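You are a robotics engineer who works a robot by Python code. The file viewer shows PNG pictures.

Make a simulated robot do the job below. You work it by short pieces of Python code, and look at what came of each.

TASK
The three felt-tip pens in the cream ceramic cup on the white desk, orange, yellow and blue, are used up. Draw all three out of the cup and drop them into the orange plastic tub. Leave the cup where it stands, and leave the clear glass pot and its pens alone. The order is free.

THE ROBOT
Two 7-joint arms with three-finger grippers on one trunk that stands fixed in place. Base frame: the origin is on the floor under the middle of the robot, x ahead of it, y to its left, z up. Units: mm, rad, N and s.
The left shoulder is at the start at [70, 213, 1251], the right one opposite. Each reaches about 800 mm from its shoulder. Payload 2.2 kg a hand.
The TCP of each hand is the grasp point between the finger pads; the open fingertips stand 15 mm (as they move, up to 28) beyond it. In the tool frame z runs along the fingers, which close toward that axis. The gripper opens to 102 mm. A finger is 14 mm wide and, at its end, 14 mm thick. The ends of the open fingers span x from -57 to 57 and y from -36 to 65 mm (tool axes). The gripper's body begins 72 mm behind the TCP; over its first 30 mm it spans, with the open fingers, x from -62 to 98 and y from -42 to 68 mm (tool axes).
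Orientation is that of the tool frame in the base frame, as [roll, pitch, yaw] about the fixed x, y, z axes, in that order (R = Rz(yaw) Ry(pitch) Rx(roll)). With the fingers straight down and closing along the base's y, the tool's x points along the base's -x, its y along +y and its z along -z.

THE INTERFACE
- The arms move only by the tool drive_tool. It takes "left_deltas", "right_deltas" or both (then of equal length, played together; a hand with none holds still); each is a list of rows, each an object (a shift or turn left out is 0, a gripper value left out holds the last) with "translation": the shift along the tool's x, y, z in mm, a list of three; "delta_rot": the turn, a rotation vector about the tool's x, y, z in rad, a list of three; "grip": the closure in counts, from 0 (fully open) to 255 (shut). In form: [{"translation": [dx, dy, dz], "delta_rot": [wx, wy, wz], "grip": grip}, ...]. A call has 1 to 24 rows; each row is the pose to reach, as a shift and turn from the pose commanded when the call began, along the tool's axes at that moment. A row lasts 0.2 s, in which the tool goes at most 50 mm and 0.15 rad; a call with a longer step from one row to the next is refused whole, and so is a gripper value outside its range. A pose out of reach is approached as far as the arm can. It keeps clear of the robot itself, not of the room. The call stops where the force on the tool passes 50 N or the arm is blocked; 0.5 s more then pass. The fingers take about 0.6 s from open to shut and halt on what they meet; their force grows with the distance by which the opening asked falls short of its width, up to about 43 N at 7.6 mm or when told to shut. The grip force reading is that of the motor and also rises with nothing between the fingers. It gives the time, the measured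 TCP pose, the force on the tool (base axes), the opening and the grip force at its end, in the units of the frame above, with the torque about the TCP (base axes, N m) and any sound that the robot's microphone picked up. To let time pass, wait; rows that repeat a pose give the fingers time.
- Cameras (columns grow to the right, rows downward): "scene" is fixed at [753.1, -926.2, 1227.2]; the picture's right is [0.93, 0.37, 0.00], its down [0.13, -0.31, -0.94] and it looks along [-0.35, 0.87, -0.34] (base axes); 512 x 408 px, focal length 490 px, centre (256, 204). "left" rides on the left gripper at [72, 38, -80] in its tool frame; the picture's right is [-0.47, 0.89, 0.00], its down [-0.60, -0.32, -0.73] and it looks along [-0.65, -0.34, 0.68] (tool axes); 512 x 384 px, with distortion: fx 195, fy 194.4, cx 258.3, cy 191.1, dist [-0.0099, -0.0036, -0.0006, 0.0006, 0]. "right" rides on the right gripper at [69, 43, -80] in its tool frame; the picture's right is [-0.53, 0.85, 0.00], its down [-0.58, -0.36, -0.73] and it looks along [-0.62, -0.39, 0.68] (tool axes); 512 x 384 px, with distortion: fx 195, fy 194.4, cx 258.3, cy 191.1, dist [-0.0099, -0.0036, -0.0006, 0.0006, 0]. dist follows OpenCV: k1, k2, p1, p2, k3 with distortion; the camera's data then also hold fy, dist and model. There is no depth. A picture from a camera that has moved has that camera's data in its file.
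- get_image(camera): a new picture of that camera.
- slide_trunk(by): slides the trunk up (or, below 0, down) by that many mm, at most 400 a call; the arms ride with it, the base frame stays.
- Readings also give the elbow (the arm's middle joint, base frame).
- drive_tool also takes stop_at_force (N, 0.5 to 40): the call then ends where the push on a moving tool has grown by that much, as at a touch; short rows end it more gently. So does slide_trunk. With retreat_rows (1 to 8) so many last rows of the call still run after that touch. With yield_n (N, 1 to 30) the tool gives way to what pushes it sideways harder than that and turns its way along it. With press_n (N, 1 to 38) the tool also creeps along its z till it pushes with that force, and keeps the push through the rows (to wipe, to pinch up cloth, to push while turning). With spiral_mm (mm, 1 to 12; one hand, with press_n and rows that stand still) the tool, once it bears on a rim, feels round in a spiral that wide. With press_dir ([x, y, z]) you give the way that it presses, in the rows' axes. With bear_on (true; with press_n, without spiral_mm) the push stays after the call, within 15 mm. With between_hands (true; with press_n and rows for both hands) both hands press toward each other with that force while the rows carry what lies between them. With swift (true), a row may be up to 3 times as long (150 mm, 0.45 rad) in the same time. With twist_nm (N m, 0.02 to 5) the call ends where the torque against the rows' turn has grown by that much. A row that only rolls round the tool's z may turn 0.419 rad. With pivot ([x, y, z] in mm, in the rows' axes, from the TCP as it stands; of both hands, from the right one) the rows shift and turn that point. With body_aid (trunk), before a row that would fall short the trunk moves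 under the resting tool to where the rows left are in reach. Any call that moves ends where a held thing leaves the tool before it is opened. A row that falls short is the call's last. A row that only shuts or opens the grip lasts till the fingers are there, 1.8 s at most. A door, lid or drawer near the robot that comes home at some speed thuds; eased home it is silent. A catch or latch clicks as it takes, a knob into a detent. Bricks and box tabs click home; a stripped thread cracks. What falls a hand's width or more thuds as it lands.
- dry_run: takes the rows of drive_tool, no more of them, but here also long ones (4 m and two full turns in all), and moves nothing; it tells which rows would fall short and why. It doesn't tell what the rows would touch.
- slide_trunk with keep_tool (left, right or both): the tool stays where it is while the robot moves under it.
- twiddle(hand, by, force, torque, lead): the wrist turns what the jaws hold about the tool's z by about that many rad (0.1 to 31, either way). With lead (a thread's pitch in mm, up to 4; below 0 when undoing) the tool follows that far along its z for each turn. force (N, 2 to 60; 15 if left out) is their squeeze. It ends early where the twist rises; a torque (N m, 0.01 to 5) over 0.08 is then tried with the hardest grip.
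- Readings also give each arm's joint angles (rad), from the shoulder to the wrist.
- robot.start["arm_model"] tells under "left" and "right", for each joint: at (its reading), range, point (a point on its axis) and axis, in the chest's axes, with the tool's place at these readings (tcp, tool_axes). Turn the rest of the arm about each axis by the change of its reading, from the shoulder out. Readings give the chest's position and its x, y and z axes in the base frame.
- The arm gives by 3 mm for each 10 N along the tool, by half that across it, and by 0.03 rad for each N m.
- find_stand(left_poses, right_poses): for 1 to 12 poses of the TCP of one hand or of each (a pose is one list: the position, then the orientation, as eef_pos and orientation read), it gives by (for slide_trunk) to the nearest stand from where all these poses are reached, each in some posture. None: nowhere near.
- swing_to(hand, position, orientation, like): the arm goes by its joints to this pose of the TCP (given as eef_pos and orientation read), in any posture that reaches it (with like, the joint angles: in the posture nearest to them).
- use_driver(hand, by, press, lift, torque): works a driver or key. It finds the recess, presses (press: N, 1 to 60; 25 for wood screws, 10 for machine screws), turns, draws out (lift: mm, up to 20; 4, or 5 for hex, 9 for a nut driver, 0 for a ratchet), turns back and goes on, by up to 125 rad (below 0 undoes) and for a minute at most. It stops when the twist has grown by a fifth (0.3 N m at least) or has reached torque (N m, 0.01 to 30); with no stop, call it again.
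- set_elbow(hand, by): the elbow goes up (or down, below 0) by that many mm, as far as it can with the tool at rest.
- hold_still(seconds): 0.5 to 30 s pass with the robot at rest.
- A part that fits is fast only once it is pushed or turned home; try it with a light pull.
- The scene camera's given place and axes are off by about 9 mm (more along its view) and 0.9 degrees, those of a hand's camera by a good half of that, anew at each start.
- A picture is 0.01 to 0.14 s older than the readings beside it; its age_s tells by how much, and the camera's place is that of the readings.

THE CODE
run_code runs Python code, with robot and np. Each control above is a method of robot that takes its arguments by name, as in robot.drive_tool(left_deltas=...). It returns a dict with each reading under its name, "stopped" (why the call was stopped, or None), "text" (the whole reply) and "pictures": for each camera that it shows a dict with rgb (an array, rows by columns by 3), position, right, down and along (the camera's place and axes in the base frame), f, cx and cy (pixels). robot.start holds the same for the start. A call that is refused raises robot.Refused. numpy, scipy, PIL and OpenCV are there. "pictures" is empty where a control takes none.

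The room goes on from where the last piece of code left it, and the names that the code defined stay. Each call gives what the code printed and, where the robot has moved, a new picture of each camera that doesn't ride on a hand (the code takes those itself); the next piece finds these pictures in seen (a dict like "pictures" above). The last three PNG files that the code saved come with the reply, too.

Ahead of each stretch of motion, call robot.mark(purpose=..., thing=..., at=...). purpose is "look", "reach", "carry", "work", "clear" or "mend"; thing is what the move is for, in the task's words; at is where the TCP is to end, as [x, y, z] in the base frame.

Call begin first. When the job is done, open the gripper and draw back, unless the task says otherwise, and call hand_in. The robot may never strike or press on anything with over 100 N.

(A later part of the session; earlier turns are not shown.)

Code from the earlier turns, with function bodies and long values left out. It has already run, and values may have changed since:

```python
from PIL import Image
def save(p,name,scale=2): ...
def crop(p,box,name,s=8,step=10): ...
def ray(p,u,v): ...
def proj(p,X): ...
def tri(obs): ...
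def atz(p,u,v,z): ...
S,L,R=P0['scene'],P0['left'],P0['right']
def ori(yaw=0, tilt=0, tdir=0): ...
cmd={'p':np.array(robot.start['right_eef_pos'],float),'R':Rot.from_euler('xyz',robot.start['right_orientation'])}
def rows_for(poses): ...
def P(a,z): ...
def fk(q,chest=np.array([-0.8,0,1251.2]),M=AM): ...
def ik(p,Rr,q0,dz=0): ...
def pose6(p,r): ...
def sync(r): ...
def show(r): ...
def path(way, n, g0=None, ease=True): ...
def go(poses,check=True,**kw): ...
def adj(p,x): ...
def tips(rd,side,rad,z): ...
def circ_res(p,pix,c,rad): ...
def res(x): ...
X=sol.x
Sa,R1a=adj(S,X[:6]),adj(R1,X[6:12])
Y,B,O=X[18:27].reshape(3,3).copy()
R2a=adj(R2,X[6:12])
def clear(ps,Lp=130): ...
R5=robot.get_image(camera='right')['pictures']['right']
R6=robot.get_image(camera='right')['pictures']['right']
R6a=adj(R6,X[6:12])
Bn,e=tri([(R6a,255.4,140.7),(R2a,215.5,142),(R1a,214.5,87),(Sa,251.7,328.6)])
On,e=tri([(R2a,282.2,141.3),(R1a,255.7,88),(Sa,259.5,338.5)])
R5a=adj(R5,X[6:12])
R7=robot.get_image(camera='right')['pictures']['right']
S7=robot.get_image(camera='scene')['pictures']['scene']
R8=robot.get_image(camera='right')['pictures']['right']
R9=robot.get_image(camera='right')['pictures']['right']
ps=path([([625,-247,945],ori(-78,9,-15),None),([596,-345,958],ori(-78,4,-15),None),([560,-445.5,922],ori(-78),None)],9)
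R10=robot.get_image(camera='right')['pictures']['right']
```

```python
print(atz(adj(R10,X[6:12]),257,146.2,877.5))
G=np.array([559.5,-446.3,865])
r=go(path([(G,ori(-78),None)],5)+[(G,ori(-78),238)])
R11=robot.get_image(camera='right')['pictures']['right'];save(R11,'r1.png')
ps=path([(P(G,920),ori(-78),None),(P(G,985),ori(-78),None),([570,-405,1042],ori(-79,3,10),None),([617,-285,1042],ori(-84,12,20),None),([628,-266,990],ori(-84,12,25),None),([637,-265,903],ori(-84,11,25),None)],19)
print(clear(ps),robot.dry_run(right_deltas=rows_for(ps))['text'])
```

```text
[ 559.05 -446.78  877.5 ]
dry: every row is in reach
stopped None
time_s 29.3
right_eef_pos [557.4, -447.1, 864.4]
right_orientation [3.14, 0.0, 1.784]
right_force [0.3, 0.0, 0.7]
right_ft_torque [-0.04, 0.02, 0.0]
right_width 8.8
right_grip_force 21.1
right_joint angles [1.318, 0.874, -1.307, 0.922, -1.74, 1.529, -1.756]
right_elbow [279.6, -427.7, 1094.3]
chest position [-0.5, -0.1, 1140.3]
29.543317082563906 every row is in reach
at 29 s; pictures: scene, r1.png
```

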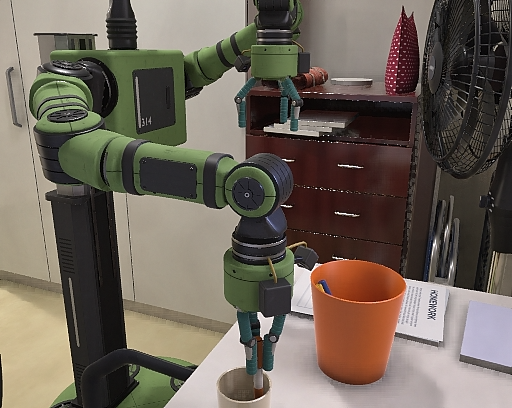

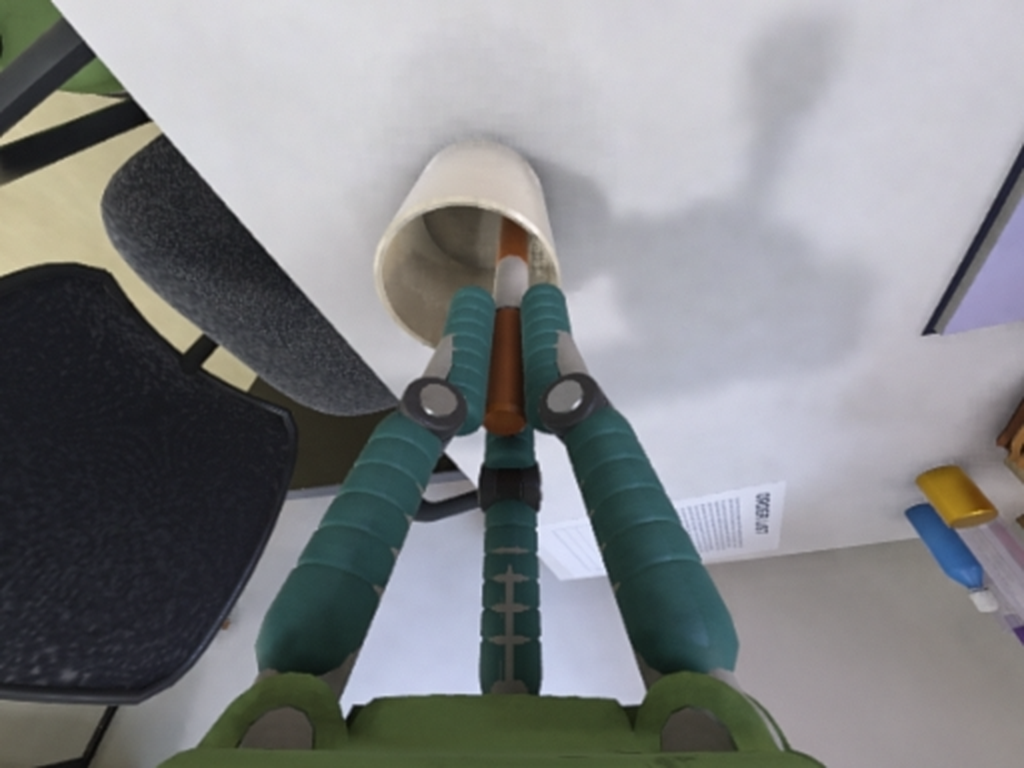

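```python
robot.mark(purpose='carry',thing='orange felt-tip pen',at=[637,-265,903])
r=go(ps,check=False)
R12=robot.get_image(camera='right')['pictures']['right'];save(R12,'r1.png')
```

```text
stopped None
time_s 33.6
right_eef_pos [636.8, -264.3, 901.9]
right_orientation [2.964, -0.06, 1.683]
right_force [0.5, 0.8, 0.9]
right_ft_torque [-0.01, 0.01, 0.0]
right_width 8.8
right_grip_force 20.5
right_joint angles [1.377, 0.593, -1.271, 1.009, -1.799, 1.456, -1.295]
right_elbow [334.7, -358.0, 1097.6]
chest position [-0.4, -0.2, 1140.3]
at 34 s; pictures: scene, r1.png
```

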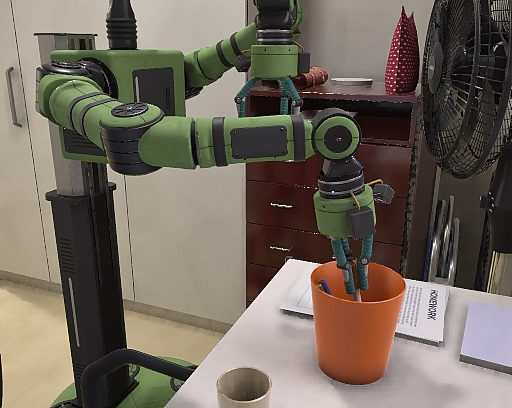

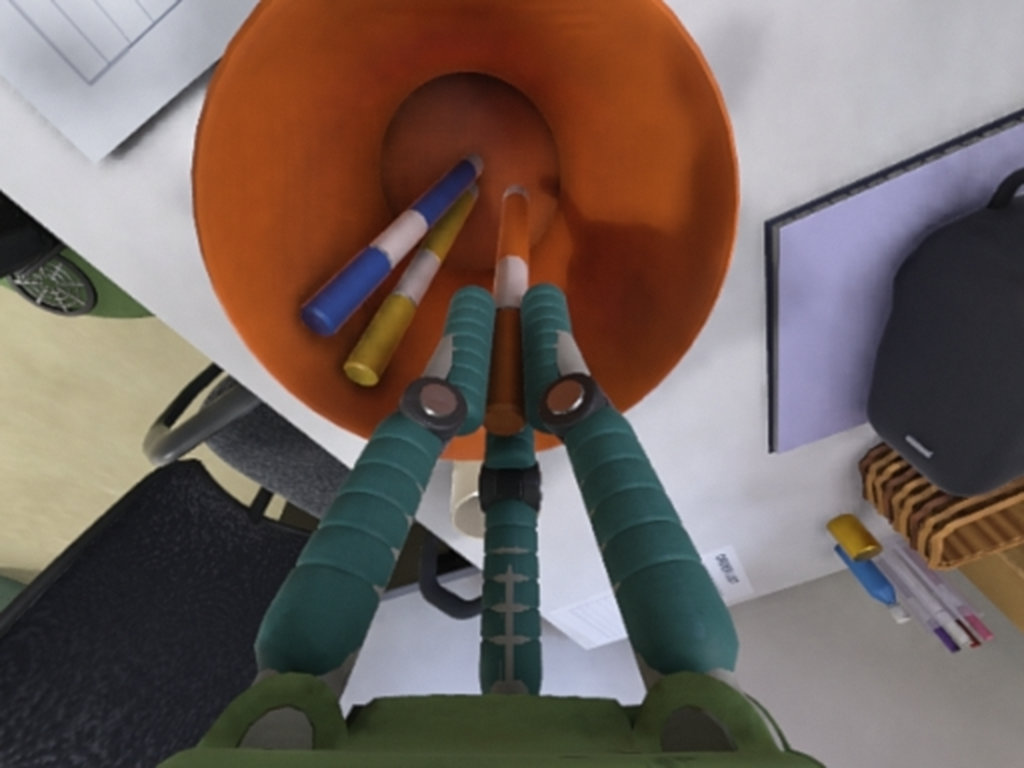

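```python
robot.mark(purpose='clear',thing='orange felt-tip pen',at=[600,-280,1050])
r=go([(cmd['p'],cmd['R'],170)],check=False)
R13=robot.get_image(camera='right')['pictures']['right'];save(R13,'r0.png')
ps=path([([628,-269,950],ori(-84,11,25),165),([600,-280,1050],ori(-84,11,25),0)],7,g0=170)
r=go(ps)
R14=robot.get_image(camera='right')['pictures']['right'];save(R14,'r1.png')
S14=robot.get_image(camera='scene')['pictures']['scene']
Image.fromarray(np.hstack([S['rgb'][230:,190:],S14['rgb'][230:,190:]]).astype(np.uint8)).resize((1288,356),Image.LANCZOS).save('cmp.png')
```

```text
stopped None
time_s 34.4
right_eef_pos [636.8, -264.3, 901.6]
right_orientation [2.964, -0.06, 1.683]
right_force [-0.4, -0.6, 0.2]
right_ft_torque [-0.01, 0.02, -0.04]
right_width 31.9
right_grip_force 0.0
right_joint angles [1.375, 0.593, -1.271, 1.007, -1.799, 1.456, -1.297]
right_elbow [334.7, -358.0, 1097.6]
chest position [-0.5, -0.1, 1140.3]
dry: every row is in reach
stopped None
time_s 36.6
right_eef_pos [600.5, -279.2, 1050.9]
right_orientation [2.964, -0.057, 1.684]
right_force [-0.4, -0.9, -1.0]
right_ft_torque [0.05, -0.01, -0.01]
right_width 99.8
right_grip_force 0.0
right_joint angles [1.611, 0.698, -1.206, 1.178, -1.705, 1.756, -1.216]
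right_elbow [320.2, -382.7, 1159.4]
chest position [-0.4, -0.2, 1140.3]
at 37 s; pictures: scene, r0.png, r1.png, cmp.png
```

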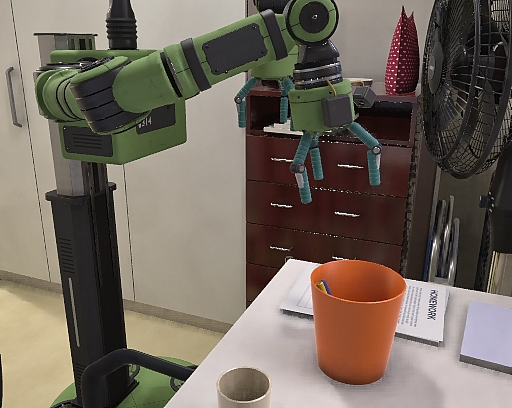

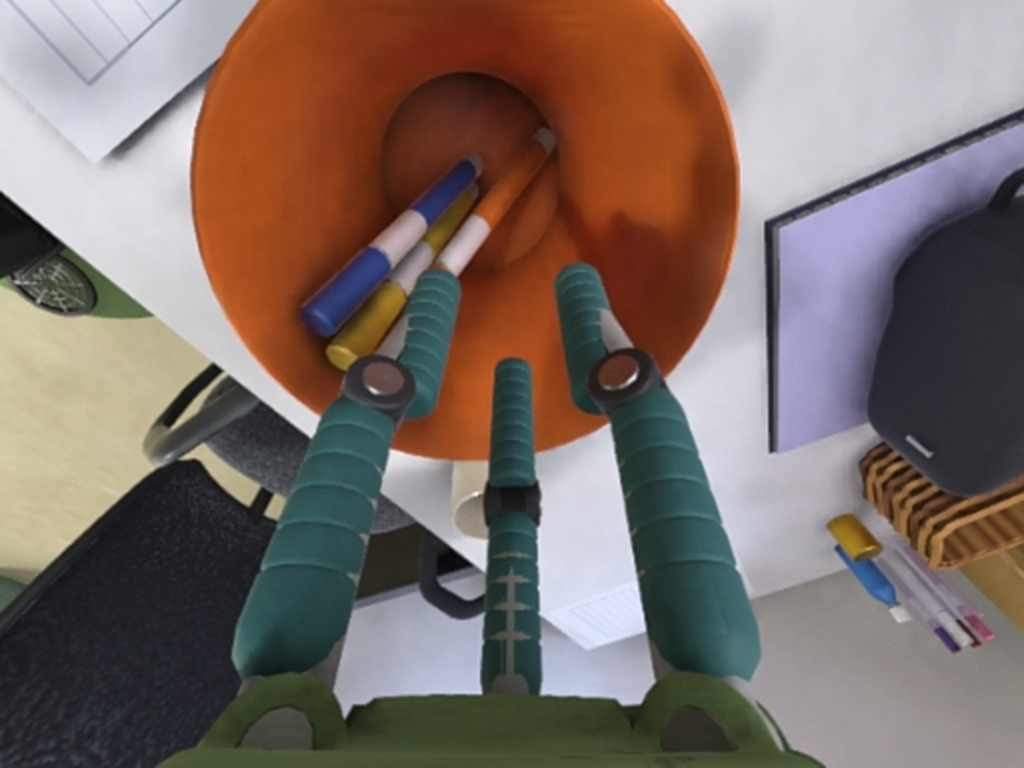

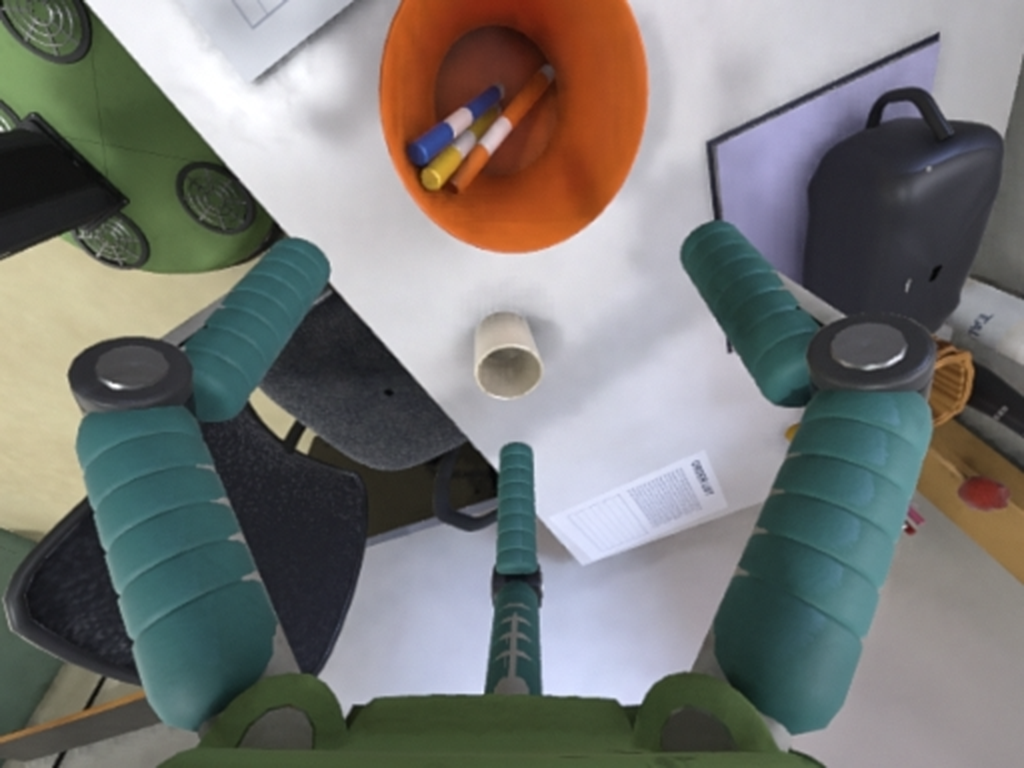

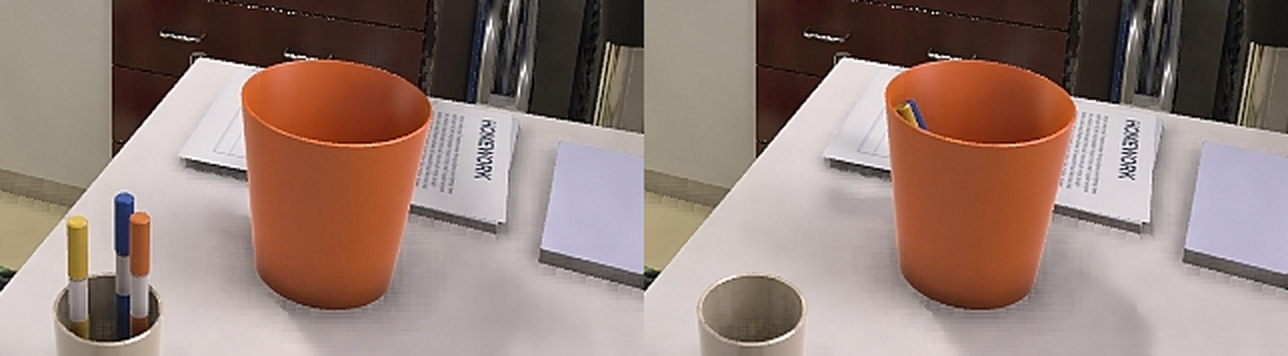

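Request:
hand_in()

```text
Handed in.
```

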